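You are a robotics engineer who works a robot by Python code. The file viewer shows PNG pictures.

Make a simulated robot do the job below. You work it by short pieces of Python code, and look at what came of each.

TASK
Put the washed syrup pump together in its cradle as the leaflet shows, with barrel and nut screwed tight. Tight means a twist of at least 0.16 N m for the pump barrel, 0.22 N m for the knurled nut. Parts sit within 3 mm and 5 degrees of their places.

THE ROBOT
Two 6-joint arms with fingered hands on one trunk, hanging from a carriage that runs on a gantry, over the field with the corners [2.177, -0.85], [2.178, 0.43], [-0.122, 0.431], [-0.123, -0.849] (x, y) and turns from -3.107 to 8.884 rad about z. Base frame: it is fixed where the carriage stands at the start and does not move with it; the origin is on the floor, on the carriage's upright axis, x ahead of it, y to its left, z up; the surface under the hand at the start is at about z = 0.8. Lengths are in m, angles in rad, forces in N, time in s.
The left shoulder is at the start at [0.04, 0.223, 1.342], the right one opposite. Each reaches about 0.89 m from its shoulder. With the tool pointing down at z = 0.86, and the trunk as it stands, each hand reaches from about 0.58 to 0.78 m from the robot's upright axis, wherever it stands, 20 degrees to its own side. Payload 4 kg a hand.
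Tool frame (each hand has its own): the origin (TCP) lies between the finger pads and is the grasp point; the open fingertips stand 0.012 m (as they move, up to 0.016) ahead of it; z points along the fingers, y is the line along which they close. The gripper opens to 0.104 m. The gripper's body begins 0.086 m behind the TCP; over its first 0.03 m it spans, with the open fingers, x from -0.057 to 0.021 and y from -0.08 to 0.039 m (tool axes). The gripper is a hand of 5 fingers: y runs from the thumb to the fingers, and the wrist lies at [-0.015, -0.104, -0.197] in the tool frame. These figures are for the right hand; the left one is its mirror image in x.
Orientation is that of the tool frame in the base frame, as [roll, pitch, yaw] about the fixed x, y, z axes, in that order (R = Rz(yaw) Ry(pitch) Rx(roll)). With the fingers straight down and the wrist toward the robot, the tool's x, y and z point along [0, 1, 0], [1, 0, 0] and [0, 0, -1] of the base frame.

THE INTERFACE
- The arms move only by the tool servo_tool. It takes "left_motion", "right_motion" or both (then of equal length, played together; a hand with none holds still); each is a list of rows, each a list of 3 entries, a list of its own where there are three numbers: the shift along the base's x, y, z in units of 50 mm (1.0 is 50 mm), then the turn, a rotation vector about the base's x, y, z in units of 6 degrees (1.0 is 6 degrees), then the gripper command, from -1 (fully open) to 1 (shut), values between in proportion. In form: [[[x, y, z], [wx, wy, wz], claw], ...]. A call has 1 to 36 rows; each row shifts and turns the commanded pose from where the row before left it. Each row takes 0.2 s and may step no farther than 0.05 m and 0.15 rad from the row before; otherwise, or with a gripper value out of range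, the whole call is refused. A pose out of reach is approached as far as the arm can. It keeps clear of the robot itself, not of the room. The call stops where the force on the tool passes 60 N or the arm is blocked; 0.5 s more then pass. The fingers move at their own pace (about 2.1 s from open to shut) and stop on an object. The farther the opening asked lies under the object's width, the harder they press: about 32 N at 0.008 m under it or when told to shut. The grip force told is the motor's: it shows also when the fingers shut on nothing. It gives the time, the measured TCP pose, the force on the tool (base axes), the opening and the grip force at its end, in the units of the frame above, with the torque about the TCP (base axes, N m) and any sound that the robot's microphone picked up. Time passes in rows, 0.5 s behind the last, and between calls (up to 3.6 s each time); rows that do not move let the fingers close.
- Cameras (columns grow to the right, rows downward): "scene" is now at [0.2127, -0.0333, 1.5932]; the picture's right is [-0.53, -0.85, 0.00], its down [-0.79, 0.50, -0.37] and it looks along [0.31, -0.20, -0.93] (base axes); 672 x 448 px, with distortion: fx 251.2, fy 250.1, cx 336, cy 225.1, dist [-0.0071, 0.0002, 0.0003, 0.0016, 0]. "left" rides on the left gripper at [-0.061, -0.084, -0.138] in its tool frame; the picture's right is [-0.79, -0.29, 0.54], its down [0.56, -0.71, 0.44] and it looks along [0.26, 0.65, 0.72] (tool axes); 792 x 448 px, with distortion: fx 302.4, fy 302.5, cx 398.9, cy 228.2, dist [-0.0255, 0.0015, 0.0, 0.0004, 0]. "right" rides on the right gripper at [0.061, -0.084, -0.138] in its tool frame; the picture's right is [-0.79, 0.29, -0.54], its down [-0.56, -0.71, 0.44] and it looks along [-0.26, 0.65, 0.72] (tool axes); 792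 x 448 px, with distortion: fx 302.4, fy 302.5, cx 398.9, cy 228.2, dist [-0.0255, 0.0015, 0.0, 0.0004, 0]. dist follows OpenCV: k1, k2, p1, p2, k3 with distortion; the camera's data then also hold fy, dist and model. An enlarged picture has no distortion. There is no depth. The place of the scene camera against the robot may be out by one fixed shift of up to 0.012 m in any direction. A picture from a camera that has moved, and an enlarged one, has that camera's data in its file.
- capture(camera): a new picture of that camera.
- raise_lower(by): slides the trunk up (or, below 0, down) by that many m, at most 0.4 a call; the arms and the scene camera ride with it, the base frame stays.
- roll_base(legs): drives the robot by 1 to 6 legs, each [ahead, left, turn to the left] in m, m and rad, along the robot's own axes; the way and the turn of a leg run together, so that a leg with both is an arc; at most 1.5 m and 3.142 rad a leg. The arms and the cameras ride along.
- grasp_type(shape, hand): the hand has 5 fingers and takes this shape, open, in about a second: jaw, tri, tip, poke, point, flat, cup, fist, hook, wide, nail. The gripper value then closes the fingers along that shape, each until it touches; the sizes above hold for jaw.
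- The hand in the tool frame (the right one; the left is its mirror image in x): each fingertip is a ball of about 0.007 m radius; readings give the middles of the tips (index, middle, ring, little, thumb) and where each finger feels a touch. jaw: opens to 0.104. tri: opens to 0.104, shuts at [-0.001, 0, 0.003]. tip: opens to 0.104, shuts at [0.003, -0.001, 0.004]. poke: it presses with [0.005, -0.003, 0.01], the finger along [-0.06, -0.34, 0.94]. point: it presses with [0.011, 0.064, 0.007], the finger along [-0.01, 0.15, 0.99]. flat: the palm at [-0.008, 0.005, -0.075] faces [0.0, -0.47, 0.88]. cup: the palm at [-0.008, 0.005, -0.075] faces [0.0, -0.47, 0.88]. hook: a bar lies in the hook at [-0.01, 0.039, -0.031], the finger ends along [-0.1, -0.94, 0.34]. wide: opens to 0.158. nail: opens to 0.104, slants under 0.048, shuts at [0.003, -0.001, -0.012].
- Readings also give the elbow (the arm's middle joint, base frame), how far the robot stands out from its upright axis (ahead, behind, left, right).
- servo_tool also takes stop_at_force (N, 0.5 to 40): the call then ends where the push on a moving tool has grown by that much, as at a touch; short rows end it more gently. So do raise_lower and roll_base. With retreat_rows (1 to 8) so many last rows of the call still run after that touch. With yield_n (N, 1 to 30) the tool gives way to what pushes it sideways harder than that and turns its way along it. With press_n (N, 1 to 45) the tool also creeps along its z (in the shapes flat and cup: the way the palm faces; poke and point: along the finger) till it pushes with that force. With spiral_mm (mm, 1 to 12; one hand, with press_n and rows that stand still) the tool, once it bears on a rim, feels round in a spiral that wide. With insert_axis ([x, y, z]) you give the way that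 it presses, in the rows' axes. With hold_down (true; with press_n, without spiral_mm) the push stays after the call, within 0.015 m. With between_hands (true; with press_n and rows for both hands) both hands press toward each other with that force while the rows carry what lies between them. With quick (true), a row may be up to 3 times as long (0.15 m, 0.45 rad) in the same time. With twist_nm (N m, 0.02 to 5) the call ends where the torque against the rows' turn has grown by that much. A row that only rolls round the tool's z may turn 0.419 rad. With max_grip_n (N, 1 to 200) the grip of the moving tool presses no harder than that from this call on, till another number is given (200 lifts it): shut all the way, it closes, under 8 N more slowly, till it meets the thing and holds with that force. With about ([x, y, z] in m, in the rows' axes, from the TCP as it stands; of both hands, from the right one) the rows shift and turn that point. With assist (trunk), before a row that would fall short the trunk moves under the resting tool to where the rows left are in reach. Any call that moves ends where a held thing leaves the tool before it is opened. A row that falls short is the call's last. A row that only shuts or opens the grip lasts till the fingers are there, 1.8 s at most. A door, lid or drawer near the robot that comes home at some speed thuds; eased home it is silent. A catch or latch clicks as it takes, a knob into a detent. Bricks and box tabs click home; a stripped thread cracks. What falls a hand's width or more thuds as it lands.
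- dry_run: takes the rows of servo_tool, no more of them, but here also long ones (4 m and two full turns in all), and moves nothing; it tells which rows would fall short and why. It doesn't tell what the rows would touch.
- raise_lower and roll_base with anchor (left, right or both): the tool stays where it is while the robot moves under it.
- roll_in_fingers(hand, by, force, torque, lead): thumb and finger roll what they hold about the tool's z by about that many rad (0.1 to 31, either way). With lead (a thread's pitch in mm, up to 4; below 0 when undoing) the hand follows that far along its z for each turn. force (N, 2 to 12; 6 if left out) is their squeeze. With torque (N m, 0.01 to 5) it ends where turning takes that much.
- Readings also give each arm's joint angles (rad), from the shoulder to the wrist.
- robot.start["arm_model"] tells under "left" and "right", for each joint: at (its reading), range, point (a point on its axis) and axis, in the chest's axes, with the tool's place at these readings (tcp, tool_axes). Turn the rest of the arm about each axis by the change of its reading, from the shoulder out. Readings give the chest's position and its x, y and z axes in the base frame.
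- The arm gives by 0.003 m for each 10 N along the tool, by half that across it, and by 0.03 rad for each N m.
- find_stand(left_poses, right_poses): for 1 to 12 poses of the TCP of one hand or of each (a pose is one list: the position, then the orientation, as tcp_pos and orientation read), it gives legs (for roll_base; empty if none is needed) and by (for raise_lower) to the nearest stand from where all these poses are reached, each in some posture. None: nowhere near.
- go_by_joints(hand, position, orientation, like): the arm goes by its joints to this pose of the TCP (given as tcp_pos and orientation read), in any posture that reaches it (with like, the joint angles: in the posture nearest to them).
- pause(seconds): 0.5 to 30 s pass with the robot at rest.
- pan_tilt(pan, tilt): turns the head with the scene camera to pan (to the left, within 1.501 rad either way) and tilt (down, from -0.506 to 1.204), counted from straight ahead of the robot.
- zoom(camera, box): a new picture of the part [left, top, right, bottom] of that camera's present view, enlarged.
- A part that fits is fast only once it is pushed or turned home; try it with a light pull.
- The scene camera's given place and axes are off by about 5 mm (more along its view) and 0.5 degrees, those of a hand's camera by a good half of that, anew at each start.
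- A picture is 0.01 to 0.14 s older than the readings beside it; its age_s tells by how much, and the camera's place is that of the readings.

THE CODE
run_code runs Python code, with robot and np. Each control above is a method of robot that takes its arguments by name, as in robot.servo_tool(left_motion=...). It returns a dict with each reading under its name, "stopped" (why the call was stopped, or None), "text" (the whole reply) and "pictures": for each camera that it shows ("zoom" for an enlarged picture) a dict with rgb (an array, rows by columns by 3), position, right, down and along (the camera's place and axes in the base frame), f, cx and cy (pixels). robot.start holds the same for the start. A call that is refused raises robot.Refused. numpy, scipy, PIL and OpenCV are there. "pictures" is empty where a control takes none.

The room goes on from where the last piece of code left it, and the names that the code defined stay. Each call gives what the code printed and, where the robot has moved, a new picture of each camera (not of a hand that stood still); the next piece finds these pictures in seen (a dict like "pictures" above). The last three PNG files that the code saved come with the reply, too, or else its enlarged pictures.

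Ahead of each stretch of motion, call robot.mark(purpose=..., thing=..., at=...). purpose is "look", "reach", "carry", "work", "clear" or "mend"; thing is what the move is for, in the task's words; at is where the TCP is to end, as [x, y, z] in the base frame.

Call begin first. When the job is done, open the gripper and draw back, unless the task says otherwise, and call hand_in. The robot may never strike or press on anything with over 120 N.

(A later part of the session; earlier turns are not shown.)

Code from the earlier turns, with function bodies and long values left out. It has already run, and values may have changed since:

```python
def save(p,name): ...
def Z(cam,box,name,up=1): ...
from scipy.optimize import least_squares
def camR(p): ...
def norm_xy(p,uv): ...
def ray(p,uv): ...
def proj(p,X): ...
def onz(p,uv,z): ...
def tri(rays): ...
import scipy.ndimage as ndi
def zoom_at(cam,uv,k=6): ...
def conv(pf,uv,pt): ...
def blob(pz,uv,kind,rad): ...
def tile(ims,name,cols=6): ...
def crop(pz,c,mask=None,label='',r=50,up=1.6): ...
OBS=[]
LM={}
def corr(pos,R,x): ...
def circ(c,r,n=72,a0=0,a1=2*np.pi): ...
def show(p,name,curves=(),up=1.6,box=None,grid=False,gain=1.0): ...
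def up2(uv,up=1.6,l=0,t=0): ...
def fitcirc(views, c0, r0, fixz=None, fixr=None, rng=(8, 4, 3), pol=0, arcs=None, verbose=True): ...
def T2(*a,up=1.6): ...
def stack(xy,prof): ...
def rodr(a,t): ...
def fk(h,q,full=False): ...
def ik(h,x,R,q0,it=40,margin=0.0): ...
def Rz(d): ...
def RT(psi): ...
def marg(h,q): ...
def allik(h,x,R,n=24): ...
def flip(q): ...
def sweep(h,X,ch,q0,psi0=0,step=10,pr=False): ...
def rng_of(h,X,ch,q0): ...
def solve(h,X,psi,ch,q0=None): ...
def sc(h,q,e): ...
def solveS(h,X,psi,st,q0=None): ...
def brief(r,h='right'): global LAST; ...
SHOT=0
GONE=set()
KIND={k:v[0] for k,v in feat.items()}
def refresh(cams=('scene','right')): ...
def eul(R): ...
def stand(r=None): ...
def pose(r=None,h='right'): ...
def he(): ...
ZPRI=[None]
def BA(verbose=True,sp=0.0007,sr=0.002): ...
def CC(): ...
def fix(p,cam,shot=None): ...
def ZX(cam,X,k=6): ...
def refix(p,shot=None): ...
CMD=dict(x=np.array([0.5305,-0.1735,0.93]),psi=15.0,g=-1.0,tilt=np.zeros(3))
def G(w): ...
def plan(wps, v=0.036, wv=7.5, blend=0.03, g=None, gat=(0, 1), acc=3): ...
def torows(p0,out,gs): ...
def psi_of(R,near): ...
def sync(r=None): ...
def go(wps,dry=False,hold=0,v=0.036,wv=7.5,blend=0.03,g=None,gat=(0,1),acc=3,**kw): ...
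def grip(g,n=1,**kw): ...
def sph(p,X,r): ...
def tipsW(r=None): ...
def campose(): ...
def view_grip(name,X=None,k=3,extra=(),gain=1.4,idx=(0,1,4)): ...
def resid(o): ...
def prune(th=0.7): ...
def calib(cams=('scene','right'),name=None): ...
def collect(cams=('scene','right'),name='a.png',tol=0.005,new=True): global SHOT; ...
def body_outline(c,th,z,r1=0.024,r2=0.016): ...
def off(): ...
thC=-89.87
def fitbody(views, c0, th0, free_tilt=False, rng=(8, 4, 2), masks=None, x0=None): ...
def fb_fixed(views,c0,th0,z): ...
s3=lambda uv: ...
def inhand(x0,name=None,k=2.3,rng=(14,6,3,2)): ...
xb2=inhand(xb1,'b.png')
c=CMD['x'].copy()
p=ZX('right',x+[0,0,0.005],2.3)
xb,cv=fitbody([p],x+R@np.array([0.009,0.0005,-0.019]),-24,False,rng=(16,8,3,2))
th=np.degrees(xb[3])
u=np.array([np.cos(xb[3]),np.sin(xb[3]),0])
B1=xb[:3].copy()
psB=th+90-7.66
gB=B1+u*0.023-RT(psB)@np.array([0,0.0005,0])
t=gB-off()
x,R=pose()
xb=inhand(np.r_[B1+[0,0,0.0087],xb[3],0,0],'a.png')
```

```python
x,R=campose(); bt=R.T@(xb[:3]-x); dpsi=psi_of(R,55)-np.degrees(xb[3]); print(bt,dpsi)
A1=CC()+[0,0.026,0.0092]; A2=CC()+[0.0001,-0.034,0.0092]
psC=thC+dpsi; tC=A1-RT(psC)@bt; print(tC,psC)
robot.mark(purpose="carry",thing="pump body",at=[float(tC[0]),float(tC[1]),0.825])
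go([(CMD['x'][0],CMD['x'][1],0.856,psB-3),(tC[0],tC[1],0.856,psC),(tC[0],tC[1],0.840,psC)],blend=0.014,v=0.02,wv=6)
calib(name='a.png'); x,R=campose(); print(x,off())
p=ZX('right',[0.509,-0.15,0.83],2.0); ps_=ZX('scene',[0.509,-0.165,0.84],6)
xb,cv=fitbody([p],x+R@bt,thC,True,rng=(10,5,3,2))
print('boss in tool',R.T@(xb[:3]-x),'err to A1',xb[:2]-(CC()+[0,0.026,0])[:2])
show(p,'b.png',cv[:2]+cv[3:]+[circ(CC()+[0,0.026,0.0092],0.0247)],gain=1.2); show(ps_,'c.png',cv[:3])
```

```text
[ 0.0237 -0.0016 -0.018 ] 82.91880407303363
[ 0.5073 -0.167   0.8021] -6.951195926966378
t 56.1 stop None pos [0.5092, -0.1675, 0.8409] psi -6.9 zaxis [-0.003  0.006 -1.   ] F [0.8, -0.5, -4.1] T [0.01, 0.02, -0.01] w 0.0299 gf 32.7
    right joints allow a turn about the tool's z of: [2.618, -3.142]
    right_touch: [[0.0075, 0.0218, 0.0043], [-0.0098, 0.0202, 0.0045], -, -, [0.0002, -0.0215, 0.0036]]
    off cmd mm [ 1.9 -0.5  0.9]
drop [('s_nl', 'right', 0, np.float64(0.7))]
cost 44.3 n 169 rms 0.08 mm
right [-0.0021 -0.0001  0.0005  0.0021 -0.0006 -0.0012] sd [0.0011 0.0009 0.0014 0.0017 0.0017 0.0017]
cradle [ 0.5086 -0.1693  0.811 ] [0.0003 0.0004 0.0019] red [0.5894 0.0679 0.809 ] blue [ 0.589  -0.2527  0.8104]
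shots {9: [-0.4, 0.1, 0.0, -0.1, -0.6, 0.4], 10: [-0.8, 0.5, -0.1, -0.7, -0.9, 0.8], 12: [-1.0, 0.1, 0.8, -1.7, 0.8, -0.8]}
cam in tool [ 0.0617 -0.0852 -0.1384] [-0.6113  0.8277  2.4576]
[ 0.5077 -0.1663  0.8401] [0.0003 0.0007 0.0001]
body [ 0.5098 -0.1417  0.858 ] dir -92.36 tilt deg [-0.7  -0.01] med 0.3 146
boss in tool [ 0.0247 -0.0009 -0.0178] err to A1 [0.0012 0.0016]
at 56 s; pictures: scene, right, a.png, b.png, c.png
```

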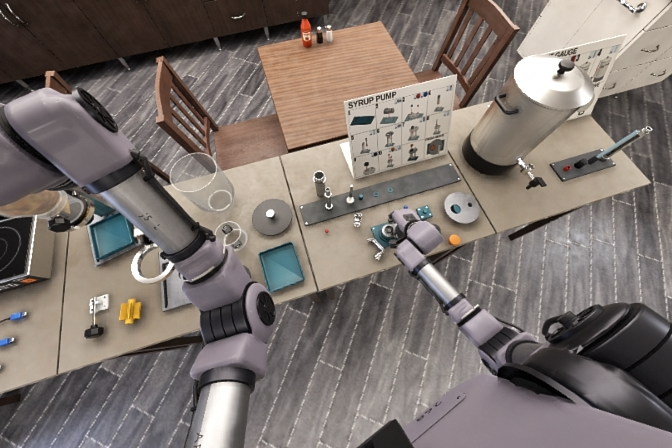

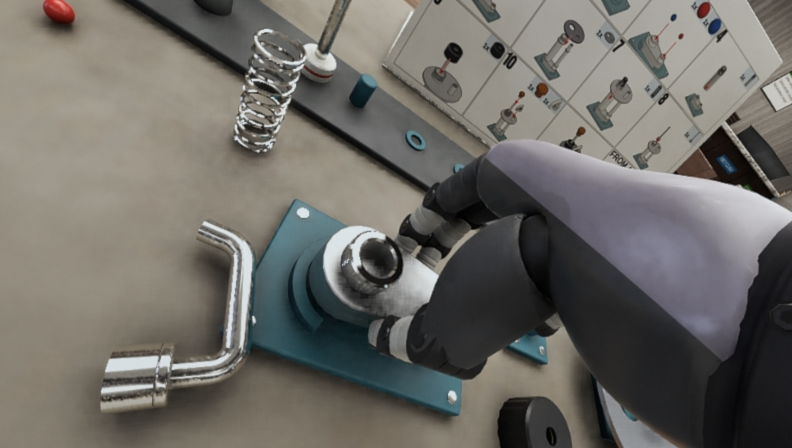

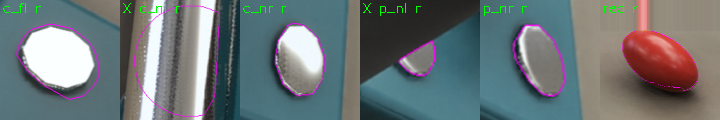

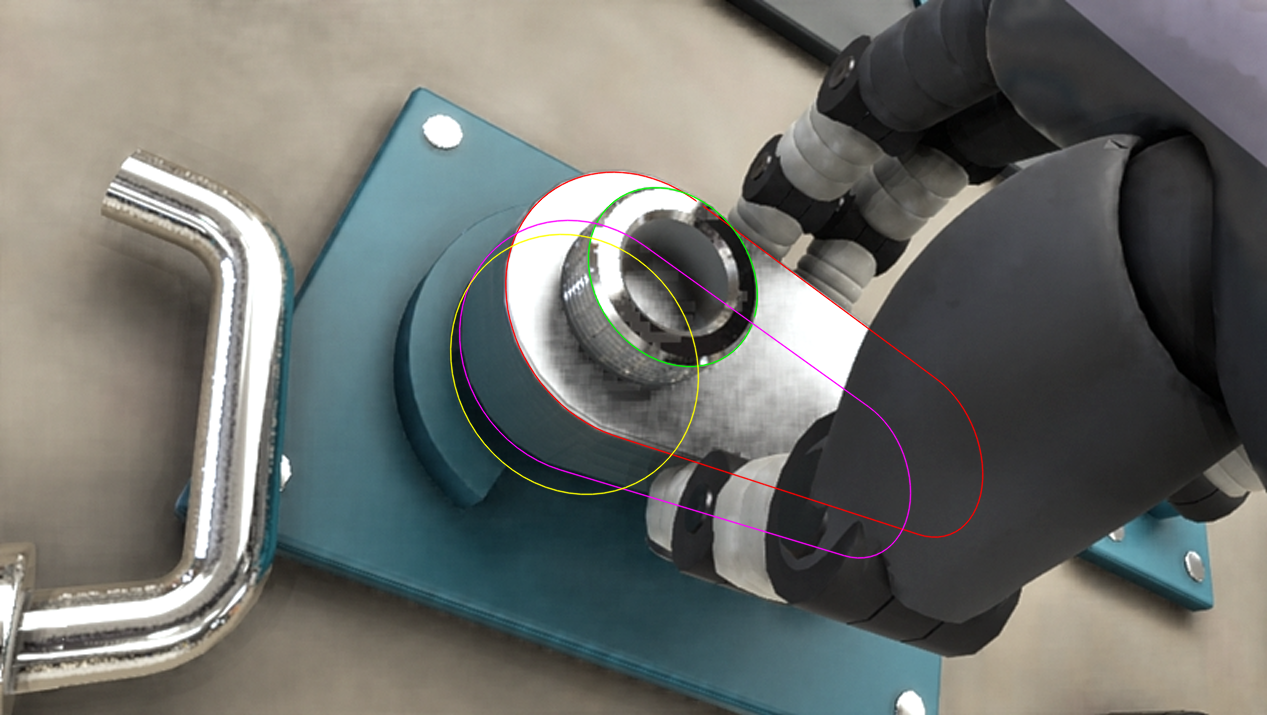

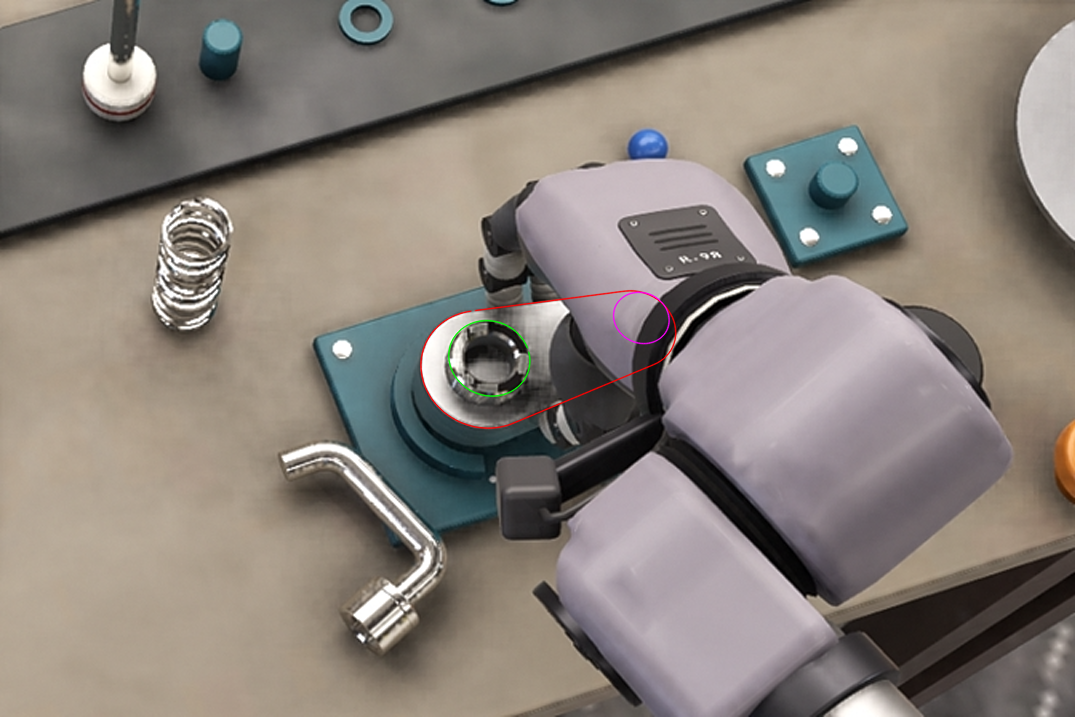

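```python
def refine_screws(name=None):
    ims=[]
    for o in OBS:
        if o['shot']==SHOT and o['cam']=='right' and 'screw' in KIND[o['name']]:
            X=LM[o['name']]; pz=ZX('right',X); raw=pz['raw']
            u0=o['n']*raw['f']+[raw['cx'],raw['cy']]; X0=onz(pz,u0,X[2])
            c=fitcirc([pz],X0,0.004,fixz=X[2],fixr=0.004,rng=(9,5,3),verbose=False)
            o['n']=norm_xy(raw,proj(pz,c[:3])); im=show(pz,None,[circ(c[:3],c[3])],up=1); ims.append(crop(dict(rgb=im),proj(pz,c[:3]),None,o['name'],r=70,up=1.5))
    if name and ims: tile(ims,name)
def calib(cams=('scene','right'),name=None):
    collect(cams,None); refine_screws(name); BA(False); prune(); BA(); he()
refine_screws('a.png'); BA()
p=refix(p); ps_=refix(ps_); x,R=campose()
xb,cv=fitbody([p],xb[:3],-92,True,rng=(6,3,2))
xb2,cv2_=fitbody([p,ps_],xb[:3],-92,True,rng=(4,3,2))
Ao=fitcirc([p],CC()+[0,0.026,0.0092],0.0307,fixz=CC()[2]+0.0092,fixr=0.0307,arcs=[(75,160)],rng=(4,2))
print('arc seen off',Ao[:3]-CC()-[0,0.026,0.0092]); print(xb[:2]-(CC()+[0,0.026,0])[:2], x, off())
show(p,'b.png',cv[:2]+cv[3:]+[circ(Ao[:3],Ao[3]),circ(Ao[:3],0.0247)],gain=1.6,up=3.2,box=(220,60,580,350))
```

```text
cost 49.3 n 169 rms 0.08 mm
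right [-0.0021 -0.0001  0.0005  0.002  -0.0007 -0.0013] sd [0.0011 0.0009 0.0014 0.0017 0.0017 0.0017]
cradle [ 0.5087 -0.1693  0.8109] [0.0003 0.0004 0.0019] red [0.5894 0.0679 0.809 ] blue [ 0.589  -0.2527  0.8104]
shots {9: [-0.5, 0.1, 0.0, -0.1, -0.7, 0.5], 10: [-0.8, 0.5, -0.1, -0.7, -0.9, 0.8], 12: [-1.0, 0.1, 0.8, -2.0, 0.3, -0.7]}
body [ 0.5098 -0.1417  0.858 ] dir -92.18 tilt deg [-0.57  0.11] med 0.31 144
body [ 0.5097 -0.1416  0.8583] dir -92.90 tilt deg [-1.04  0.15] med 0.46 300
circle [ 0.5083 -0.1423  0.8201  0.0307] medres px 0.14 n 92
arc seen off [-0.0003  0.001   0.    ]
[0.0012 0.0016] [ 0.5077 -0.1663  0.8401] [0.0003 0.0007 0.0001]
at 56 s; pictures: a.png, b.png
```

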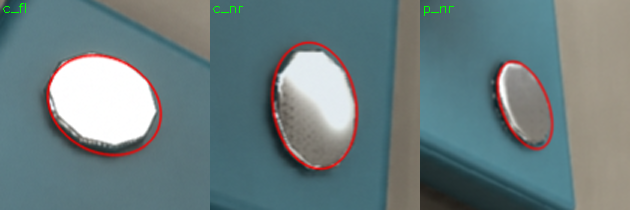

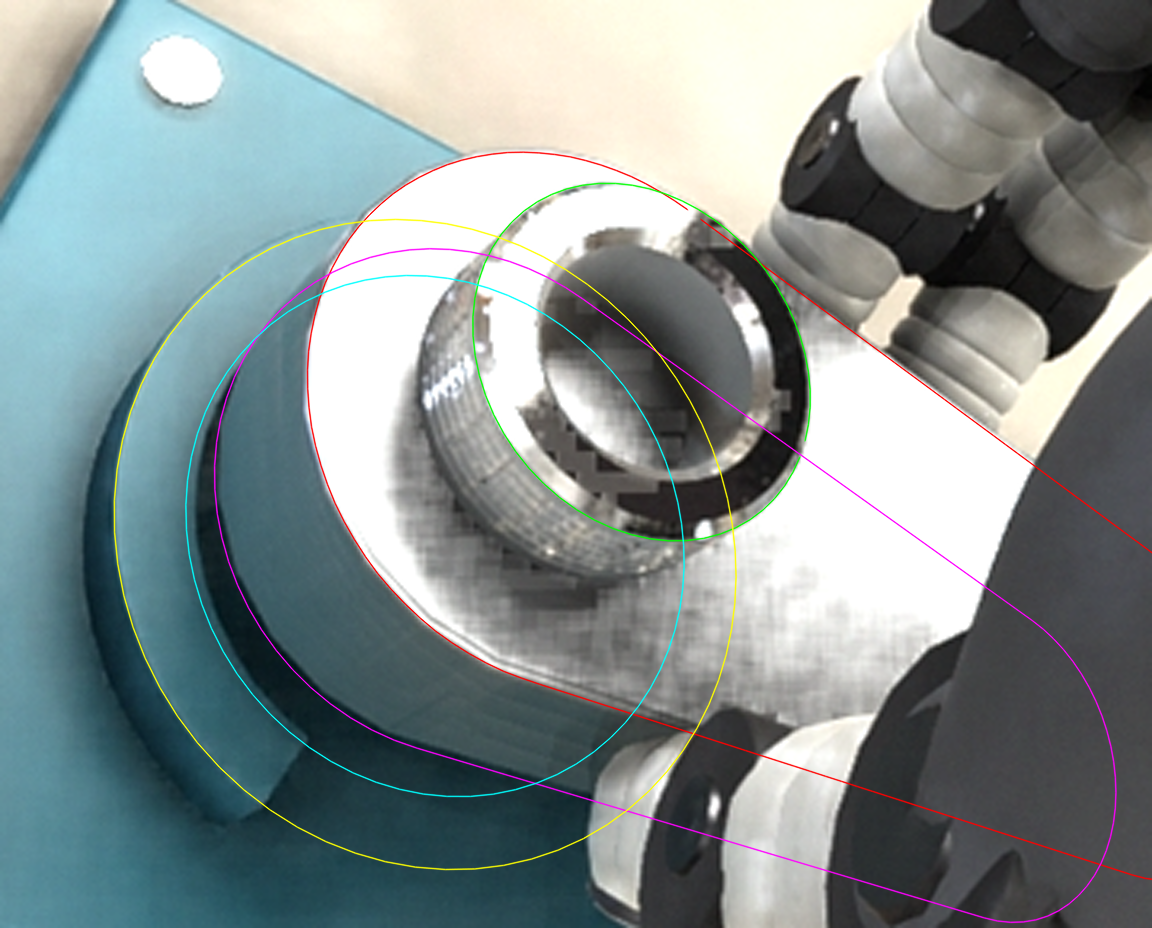

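```python
c=CMD['x']+[-0.0001,-0.0018,0]; ps=CMD['psi']+2.7
go([(c[0],c[1],0.838,ps),(c[0],c[1],0.8225,ps)],v=0.002,wv=1.5,acc=0.5,blend=0.001,stop_at_force=5)
calib(); x,R=campose(); print(x,off())
p=ZX('right',[0.509,-0.15,0.83],2.0)
xb,cv=fitbody([p],x+R@np.array([0.025,-0.001,-0.018]),thC,True,rng=(10,5,3,2))
print('boss in tool',R.T@(xb[:3]-x),'err to A1',xb[:3]-(CC()+[0,0.026,0.0323]))
show(p,'b.png',cv[:2]+[circ(CC()+[0,0.026,0.0092],0.0247)],gain=1.4,up=3.2,box=(220,60,580,350))
```

```text
t 58.4 stop stopped in row 9 (right hand): the force on the tool changed by as much as was asked; the commanded pose now lies on the row's line, as far along as the tool got pos [0.5082, -0.1683, 0.8304] psi -4.4 zaxis [-0.002  0.002 -1.   ] F [-0.4, 1.3, -2.1] T [-0.08, 0.0, 0.0] w 0.0304 gf 31.9
    right joints allow a turn about the tool's z of: [2.618, -3.142] | stopped in row 9 (right hand): the force on the tool changed by as much as was asked; the commanded pose now lies on the row's line, as far along as the tool got
    right_touch: [[0.0077, 0.0203, 0.0035], [-0.0101, 0.0191, 0.0029], -, -, [0.001, -0.0223, 0.0033]]
cost 53.1 n 181 rms 0.08 mm
right [-0.0021 -0.0001  0.0006  0.0022 -0.0009 -0.0013] sd [0.0011 0.0009 0.0014 0.0016 0.0016 0.0016]
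cradle [ 0.5087 -0.1693  0.8109] [0.0003 0.0004 0.0019] red [0.5894 0.0679 0.809 ] blue [ 0.589  -0.2527  0.8104]
shots {10: [-0.8, 0.5, -0.1, -0.7, -0.9, 0.8], 12: [-1.0, -0.0, 0.8, -2.0, 0.6, -0.6], 13: [-0.2, 0.5, 0.4, 0.2, -1.7, -0.4]}
cam in tool [ 0.0608 -0.0833 -0.1389] [-0.6103  0.8275  2.4584]
[ 0.5081 -0.1684  0.8304] [-0.0001 -0.0001  0.    ]
body [ 0.5084 -0.1428  0.8465] dir -88.94 tilt deg [-4.16 -0.33] med 0.32 146
boss in tool [ 0.0256 -0.0017 -0.016 ] err to A1 [-0.0003  0.0005  0.0033]
at 58 s; pictures: scene, right, b.png
```

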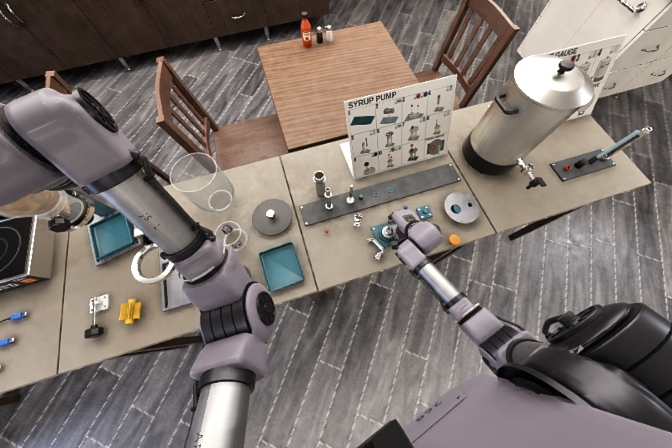

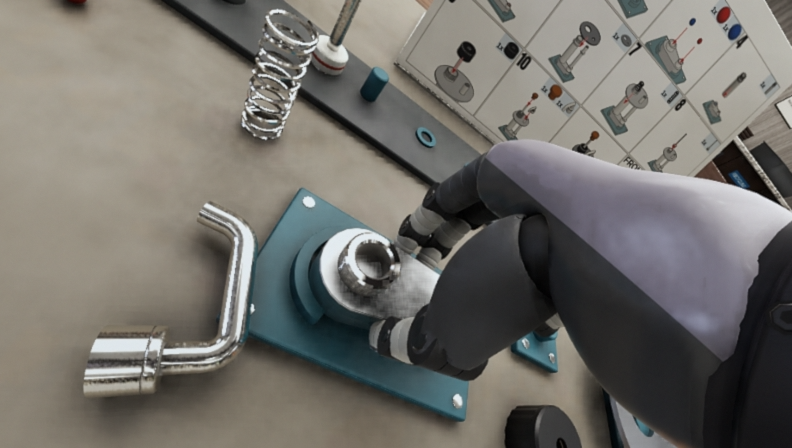

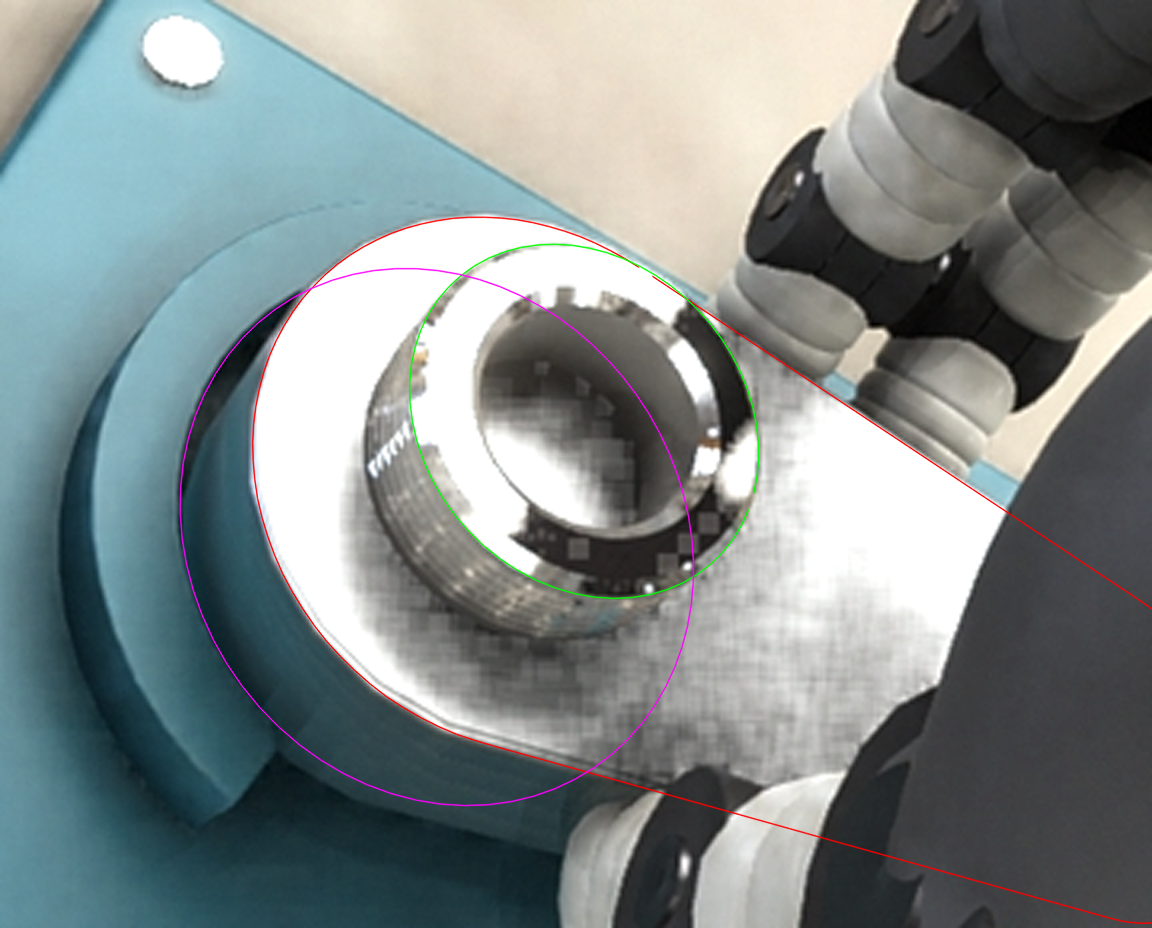

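```python
c=CMD['x']+[-0.0001,0.0017,0]; ps=CMD['psi']-0.6
go([(c[0],c[1],c[2],ps),(c[0],c[1],0.8235,ps)],v=0.0012,wv=1.5,acc=0.5,blend=0.0003,stop_at_force=6)
calib(); x,R=campose(); print(x,off())
p=ZX('right',[0.509,-0.15,0.83],2.0)
xb,cv=fitbody([p],x+R@np.array([0.025,-0.001,-0.017]),thC,True,rng=(10,5,3,2))
print('boss in tool',R.T@(xb[:3]-x),'err to A1',xb[:3]-(CC()+[0,0.026,0.0323]))
show(p,'b.png',cv[:2]+[circ(CC()+[0,0.026,0.0092],0.0247)],gain=1.4,up=3.2,box=(220,60,580,350))
```

```text
t 60.1 stop None pos [0.5077, -0.1676, 0.8251] psi -4.8 zaxis [-0.001  0.003 -1.   ] F [0.5, 0.8, 0.3] T [-0.01, 0.05, 0.03] w 0.0303 gf 31.8
    right joints allow a turn about the tool's z of: [2.618, -3.142]
    right_touch: [[0.0085, 0.0195, 0.0035], [-0.0101, 0.0204, 0.0043], -, -, [0.0008, -0.0219, 0.0032]]
    off cmd mm [-0.4 -1.   1.6]
cost 61.6 n 194 rms 0.08 mm
right [-0.0022 -0.0001  0.0005  0.0017 -0.0005 -0.0012] sd [0.0011 0.0009 0.0014 0.0016 0.0016 0.0016]
cradle [ 0.5087 -0.1694  0.8109] [0.0003 0.0004 0.0019] red [0.5895 0.0678 0.809 ] blue [ 0.5891 -0.2528  0.8104]
shots {12: [-0.9, 0.0, 0.9, -1.6, 0.3, -0.8], 13: [-0.1, 0.5, 0.4, 0.7, -2.2, -0.5], 14: [-0.4, -0.0, -0.3, -3.9, 2.0, 1.7]}
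cam in tool [ 0.0617 -0.082  -0.1376] [-0.6103  0.8275  2.4569]
[ 0.5085 -0.167   0.8245] [ 0.0004 -0.0004  0.001 ]
body [ 0.5092 -0.1425  0.8429] dir -90.13 tilt deg [-0.42  0.05] med 0.3 146
boss in tool [ 0.0245 -0.0015 -0.0182] err to A1 [ 0.0006  0.0009 -0.0004]
at 60 s; pictures: scene, right, b.png
```

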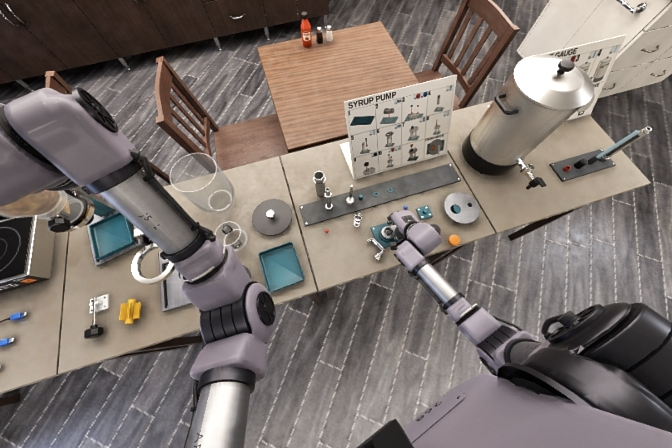

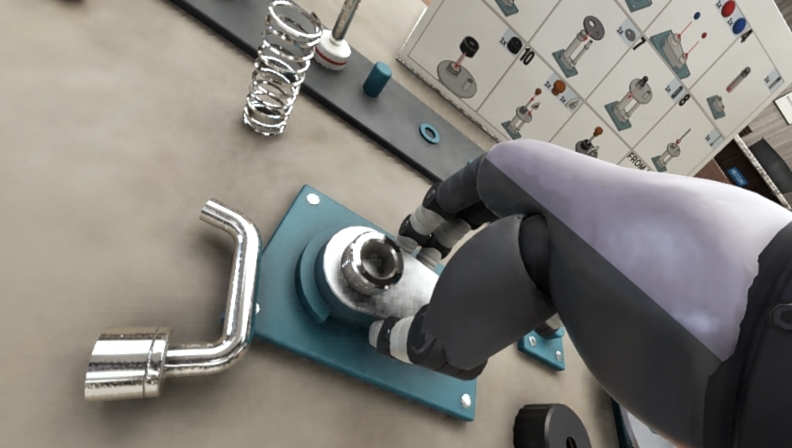

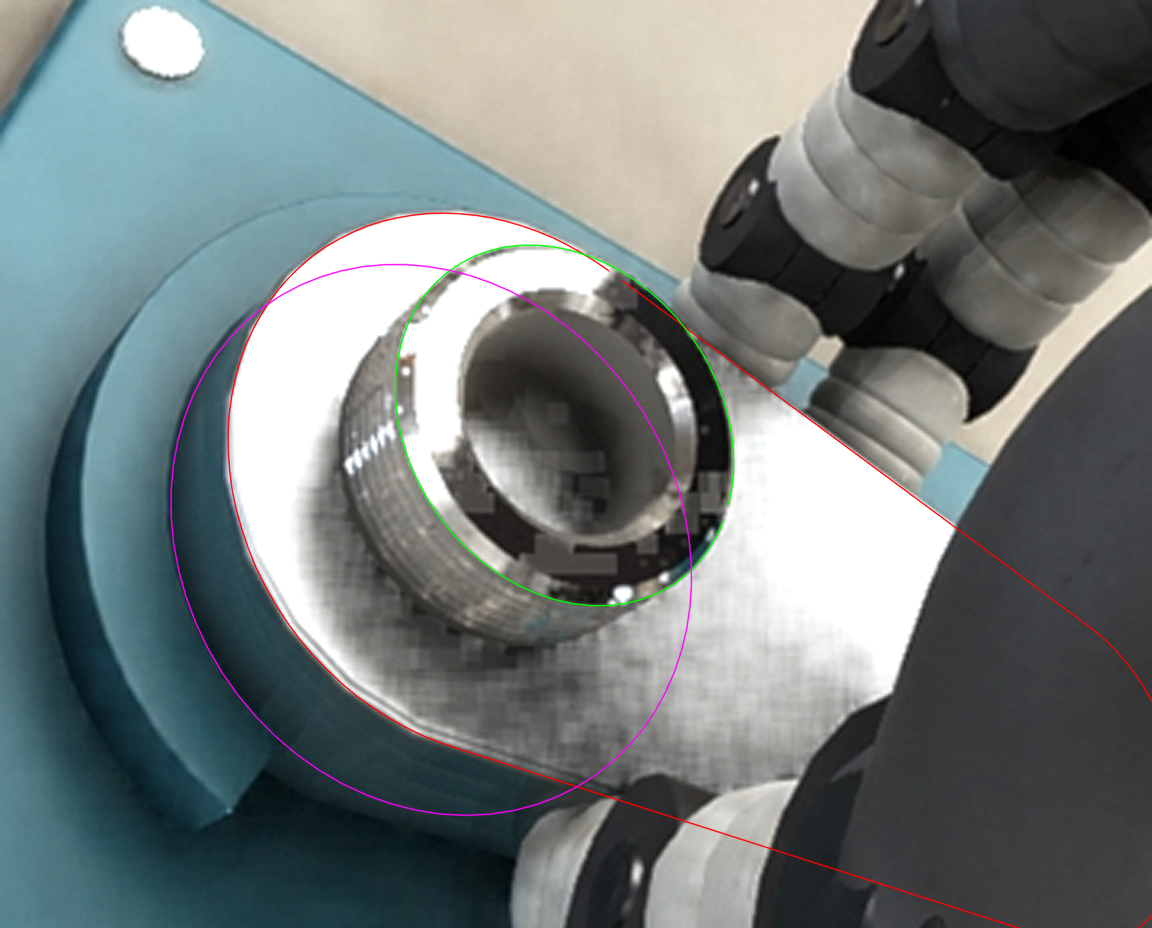

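```python
robot.mark(purpose="clear",thing="pump body",at=[0.508,-0.167,0.86])
grip(G(0.058))
bl_=LM['blue'].copy(); ps=5
t=bl_+RT(ps)@np.array([0.001,0,0])
robot.mark(purpose="reach",thing="blue ball",at=[float(t[0]),float(t[1]),0.8135])
go([(CMD['x'][0],CMD['x'][1],0.872,CMD['psi']),(t[0],t[1],0.868,ps),(t[0],t[1],0.828,ps)],v=0.026,blend=0.02,g=G(0.027),gat=(0.25,1))
calib(name='a.png'); x,R=campose(); print(x,off(),'ball in tool',R.T@(LM['blue']-x), LAST['right_fingertips'])
p=view_grip('b.png',x+[0,0,-0.01],3.5,gain=1.2)
q=ZX('scene',[0.509,-0.17,0.83],6); qr=ZX('right',[0.509,-0.17,0.83],2.5)
xb,cv=fitbody([q,qr],CC()+[0,0.026,0.0323],thC,False,rng=(6,3,2)); print(xb[:3]-CC())
show(qr,'c.png',cv[:3])
```

```text
t 62.5 stop None pos [0.5081, -0.1687, 0.8257] psi -4.9 zaxis [-0.004  0.002 -1.   ] F [0.3, -1.2, 0.8] T [0.03, -0.01, 0.02] w 0.0577 gf 0.1
    right joints allow a turn about the tool's z of: [2.618, -3.142]
    right_mean force: [0.13, -0.08, -0.37]
    tips [[0.0088, 0.0361, 0.0049], [-0.0101, 0.036, 0.0037], [-0.0263, -0.0084, -0.056], [-0.0415, -0.009, -0.0619], [0.0001, -0.0371, 0.0026]]
t 65.2 stop None pos [0.588, -0.253, 0.8267] psi 4.9 zaxis [ 0.001  0.002 -1.   ] F [-0.1, 0.5, 0.5] T [0.01, 0.04, 0.02] w 0.0271 gf 0.2
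    right joints allow a turn about the tool's z of: [2.269, -1.396]
    off cmd mm [-1.  -1.2 -1.3]
cost 73.6 n 207 rms 0.09 mm
right [-0.0021  0.      0.0006  0.0019 -0.0009 -0.001 ] sd [0.0011 0.0009 0.0014 0.0016 0.0016 0.0016]
cradle [ 0.5087 -0.1694  0.8109] [0.0003 0.0004 0.0019] red [0.5895 0.0678 0.8089] blue [ 0.5891 -0.2527  0.8104]
shots {12: [-0.9, -0.0, 0.9, -1.8, 0.5, -0.8], 13: [-0.1, 0.5, 0.4, 0.6, -1.9, -0.5], 14: [-0.5, -0.0, -0.3, -4.1, 2.2, 1.6], 15: [0.0, -0.1, -0.2, 1.0, -2.8, -0.1]}
cam in tool [ 0.0612 -0.0825 -0.1371] [-0.6123  0.8279  2.4592]
[ 0.5889 -0.2523  0.8258] [-0.0001 -0.0005 -0.0022] ball in tool [-0.0005  0.0001  0.0154] [[0.0066, 0.0209, 0.0034], [-0.0095, 0.0203, 0.0044], [-0.0264, -0.0067, -0.0554], [-0.0415, -0.009, -0.0619], [0.0003, -0.021, 0.0023]]
body [ 0.5085 -0.143   0.842 ] dir -89.92 tilt deg [-0.  0.] med 0.29 312
[-0.0002  0.0264  0.0311]
at 65 s; pictures: scene, right, a.png, b.png, c.png
```

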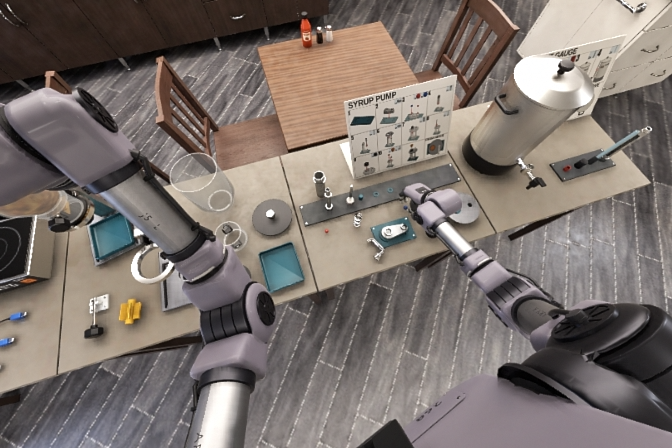

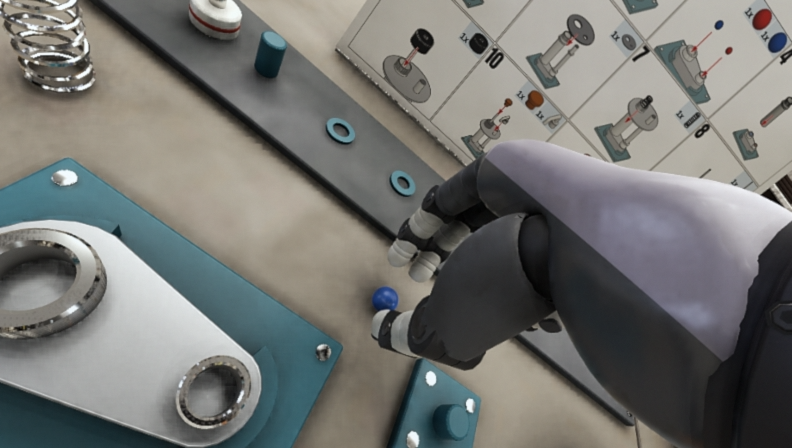

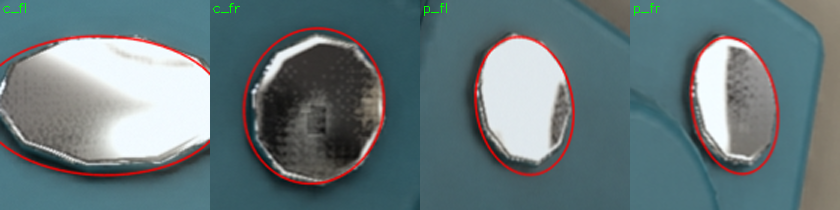

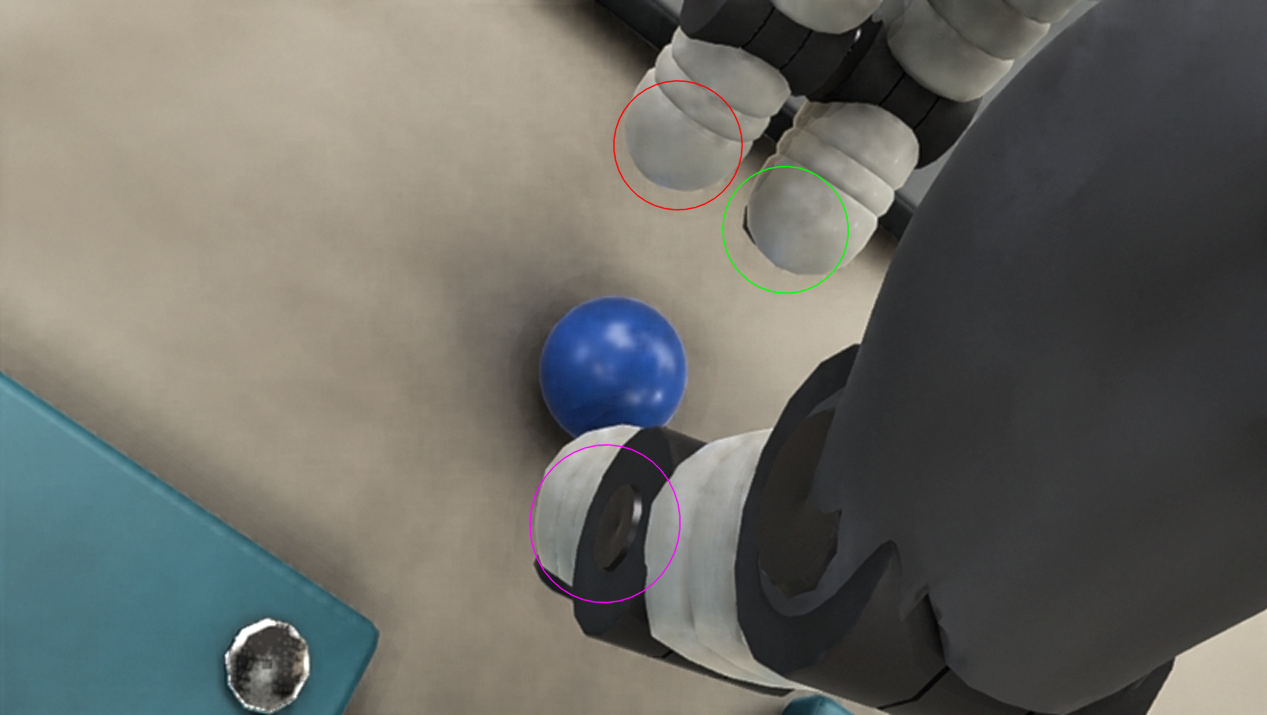

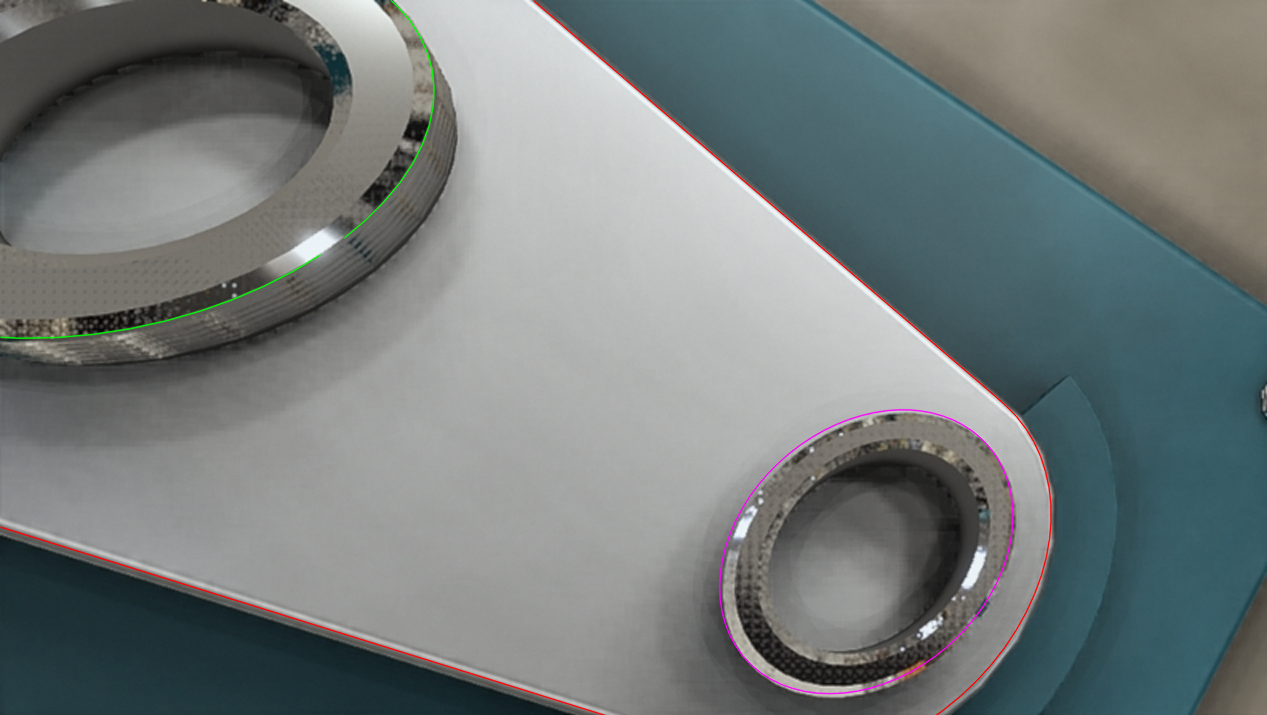

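```python
for o in OBS:
    if o['shot'] in(12,13,14) and o['cam']=='right' and 'screw' in KIND[o['name']]: o['w']=0.35
def refine_screws(name=None):
    ims=[]
    for o in OBS:
        if o['shot']==SHOT and o['cam']=='right' and 'screw' in KIND[o['name']]:
            X=LM[o['name']]; pz=ZX('right',X); raw=pz['raw']
            u0=o['n']*raw['f']+[raw['cx'],raw['cy']]; X0=onz(pz,u0,X[2])
            c=fitcirc([pz],X0,0.0035,fixz=X[2],fixr=0.00345,rng=(9,5,3),verbose=False)
            o['n']=norm_xy(raw,proj(pz,c[:3])); im=show(pz,None,[circ(c[:3],c[3])],up=1); ims.append(crop(dict(rgb=im),proj(pz,c[:3]),None,o['name'],r=70,up=1.5))
    if name and ims: tile(ims,name)
collect(new=False,name=None); refine_screws('a.png'); BA()
def ball_ray(p,X,kind):
    u=proj(p,X); cc,m=blob(p,u,kind,110)
    e=np.argwhere(m&~ndi.binary_erosion(m))[:,::-1].astype(float); n=norm_xy(p,e); d=np.c_[n,np.ones(len(n))]; d/=np.linalg.norm(d,axis=1)[:,None]
    n0=norm_xy(p,cc); 
    def f(y):
        a=np.array([y[0],y[1],1.]); a/=np.linalg.norm(a); return (np.arccos(d@a)-y[2])*p['f']
    a0=np.sqrt(m.sum()/np.pi)/p['f']; so=least_squares(f,[*n0,a0],loss='cauchy',f_scale=0.7)
    a=np.array([so.x[0],so.x[1],1.]); a=camR(p)@a/np.linalg.norm(a); return np.array(p['position']),a,so.x[2]+0.5/p['f']
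pz=ZX('right',LM['blue']); o,d,a=ball_ray(pz,LM['blue'],'blue'); X=o+d*(LM['blue'][2]-o[2])/d[2]; print(X,'radius',np.linalg.norm(X-o)*np.sin(a))
x,R=campose(); bt=R.T@(X-x); print('ball in tool',bt)
GONE.add('blue')
t=CMD['x']+R@(bt-[-0.0012,0.0003,0.0036])
go([(t[0],t[1],t[2],CMD['psi'])],v=0.003,acc=1,stop_at_force=2.5)
grip(G(0.008),max_grip_n=5)
calib(); x,R=campose(); print(x,off())
p=view_grip('b.png',x,4,gain=1.2)
```

```text
cost 59.1 n 207 rms 0.09 mm
right [-0.0022  0.0001  0.0005  0.002  -0.0005 -0.0007] sd [0.0011 0.0009 0.0014 0.0016 0.0016 0.0016]
cradle [ 0.5087 -0.1695  0.8109] [0.0003 0.0004 0.0019] red [0.5896 0.0677 0.8089] blue [ 0.589  -0.2528  0.8103]
shots {12: [-0.7, 0.2, 1.1, -1.2, 0.3, -0.6], 13: [-0.2, 0.3, 0.4, 0.2, -1.3, -0.3], 14: [-0.1, 0.4, -0.4, -1.8, 0.8, 1.4], 15: [-0.5, -0.2, -0.5, 0.4, -0.6, -0.2]}
[ 0.5888 -0.2528  0.8103] radius 0.007848816527753964
ball in tool [-0.0008  0.0001  0.0157]
t 66.6 stop None pos [0.5889, -0.2523, 0.814] psi 4.9 zaxis [ 0.001  0.002 -1.   ] F [0.7, 0.0, -0.5] T [0.03, -0.01, 0.01] w 0.0271 gf 0.0
    right joints allow a turn about the tool's z of: [2.269, -1.222]
    off cmd mm [ 0.2 -1.  -1.9]
t 67.9 stop None pos [0.5888, -0.2523, 0.8138] psi 4.9 zaxis [ 0.001  0.002 -1.   ] F [0.4, 0.2, 0.0] T [-0.02, -0.04, 0.02] w 0.0106 gf 3.2
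    right joints allow a turn about the tool's z of: [2.269, -1.222]
    right_mean force: [-0.03, -0.27, -0.02]
    right_touch: [[0.0041, 0.0074, 0.0044], [-0.0058, 0.0055, 0.005], -, -, [-0.0003, -0.0065, 0.0039]]
    tips [[0.0058, 0.011, 0.0036], [-0.0103, 0.0115, 0.0028], [-0.0264, -0.0069, -0.059], [-0.0418, -0.009, -0.0651], [-0.0001, -0.0116, 0.0031]]
cost 61.0 n 218 rms 0.09 mm
right [-0.0022  0.0001  0.0005  0.0019 -0.0004 -0.0007] sd [0.0011 0.0009 0.0014 0.0016 0.0016 0.0015]
cradle [ 0.5086 -0.1695  0.811 ] [0.0003 0.0003 0.0019] red [0.5896 0.0677 0.8089] blue [ 0.589  -0.2528  0.8104]
shots {13: [-0.1, 0.3, 0.5, 0.2, -1.3, -0.2], 14: [-0.0, 0.4, -0.4, -1.8, 0.8, 1.5], 15: [-0.4, -0.2, -0.5, 0.5, -0.7, -0.1], 16: [-0.3, 0.0, 0.1, -0.4, 0.6, -0.5]}
cam in tool [ 0.0614 -0.0834 -0.1384] [-0.6119  0.8271  2.4593]
[ 0.5887 -0.2519  0.814 ] [-0.     -0.0006 -0.002 ]
at 68 s; pictures: scene, right, a.png, b.png
```

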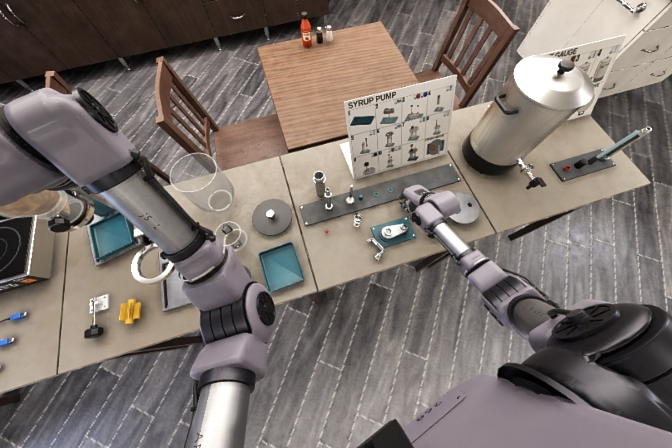

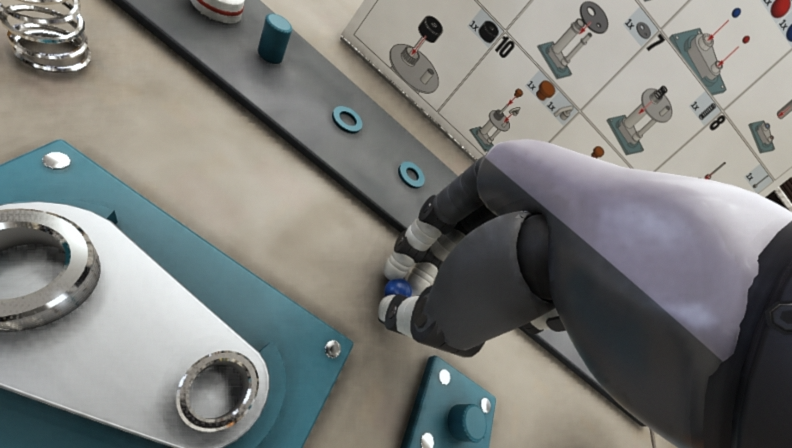

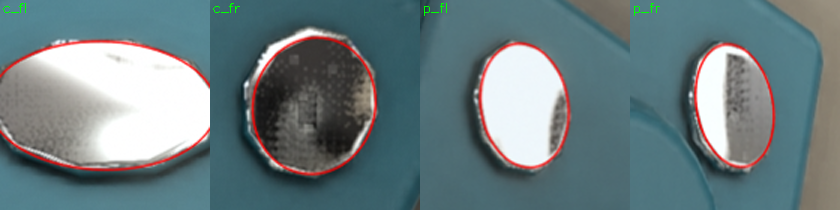

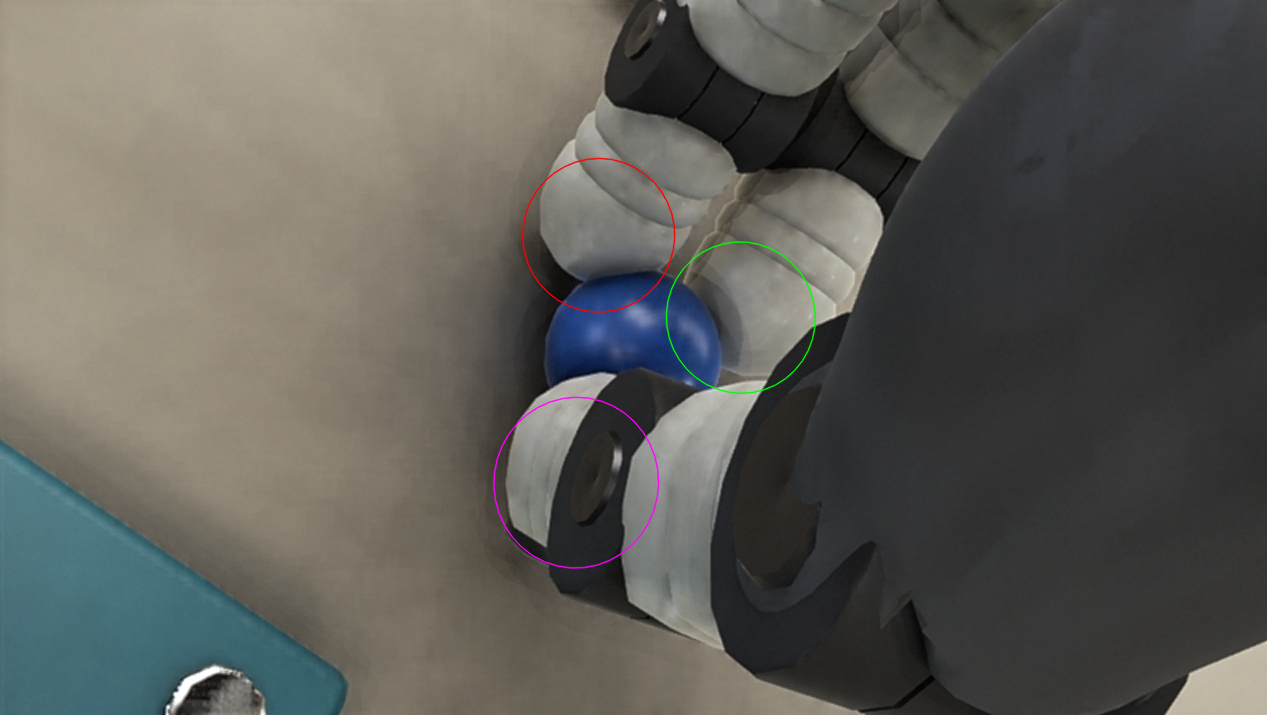

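```python
ZPRI[0]=(0.8087,0.0004); s=BA()
grip(G(0.017))
c=CMD['x']+[0,0,-0.0021]
go([(c[0],c[1],c[2],CMD['psi'])],v=0.0012,acc=0.5,stop_at_force=2.5)
grip(G(0.007),n=2,max_grip_n=5)
```

```text
cost 61.7 n 218 rms 0.09 mm
right [-0.0034  0.001   0.0021  0.0018 -0.0005 -0.0007] sd [0.0004 0.0004 0.0004 0.0016 0.0016 0.0015]
cradle [ 0.5087 -0.1695  0.8088] [0.0003 0.0003 0.0004] red [0.5896 0.0677 0.8067] blue [ 0.589  -0.2528  0.8082]
shots {13: [-0.2, 0.3, 0.5, 0.2, -1.3, -0.2], 14: [-0.0, 0.4, -0.4, -1.8, 0.8, 1.5], 15: [-0.4, -0.2, -0.5, 0.5, -0.7, -0.1], 16: [-0.3, 0.0, 0.1, -0.4, 0.6, -0.5]}
t 69.4 stop None pos [0.5888, -0.2522, 0.8138] psi 4.9 zaxis [ 0.001  0.002 -1.   ] F [0.0, 0.2, -0.1] T [0.0, 0.03, -0.02] w 0.0161 gf 0.1
    right joints allow a turn about the tool's z of: [2.269, -1.222]
    right_mean force: [-0.26, -0.09, 0.18]
    tips [[0.0076, 0.0159, 0.0044], [-0.0099, 0.0147, 0.0033], [-0.0254, -0.0074, -0.0561], [-0.0418, -0.0103, -0.062], [0.0001, -0.0163, 0.0036]]
t 70.4 stop None pos [0.5892, -0.2521, 0.8132] psi 4.9 zaxis [ 0.001  0.002 -1.   ] F [-0.4, -0.3, -0.1] T [0.02, -0.04, 0.0] w 0.0166 gf 0.0
    right joints allow a turn about the tool's z of: [2.094, -1.222]
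    right_touch: [-, -, -, -, [0.0024, -0.0198, 0.0115]]
    off cmd mm [ 0.5 -0.8 -0.6]
t 71.7 stop None pos [0.5892, -0.2523, 0.8132] psi 4.9 zaxis [ 0.001  0.002 -1.   ] F [0.2, 0.2, 0.2] T [0.03, 0.01, 0.01] w 0.0094 gf 4.7
    right joints allow a turn about the tool's z of: [2.094, -1.222]
    right_mean force: [-0.25, 0.0, 0.48]
    right_touch: [[0.0041, 0.0079, 0.0054], [-0.0064, 0.0076, 0.0042], -, -, [-0.0003, -0.0062, 0.0027]]
    tips [[0.0069, 0.0118, 0.0032], [-0.0103, 0.0109, 0.0034], [-0.0258, -0.0071, -0.0604], [-0.0427, -0.0092, -0.0671], [0.0, -0.0121, 0.003]]
at 72 s; pictures: scene
```

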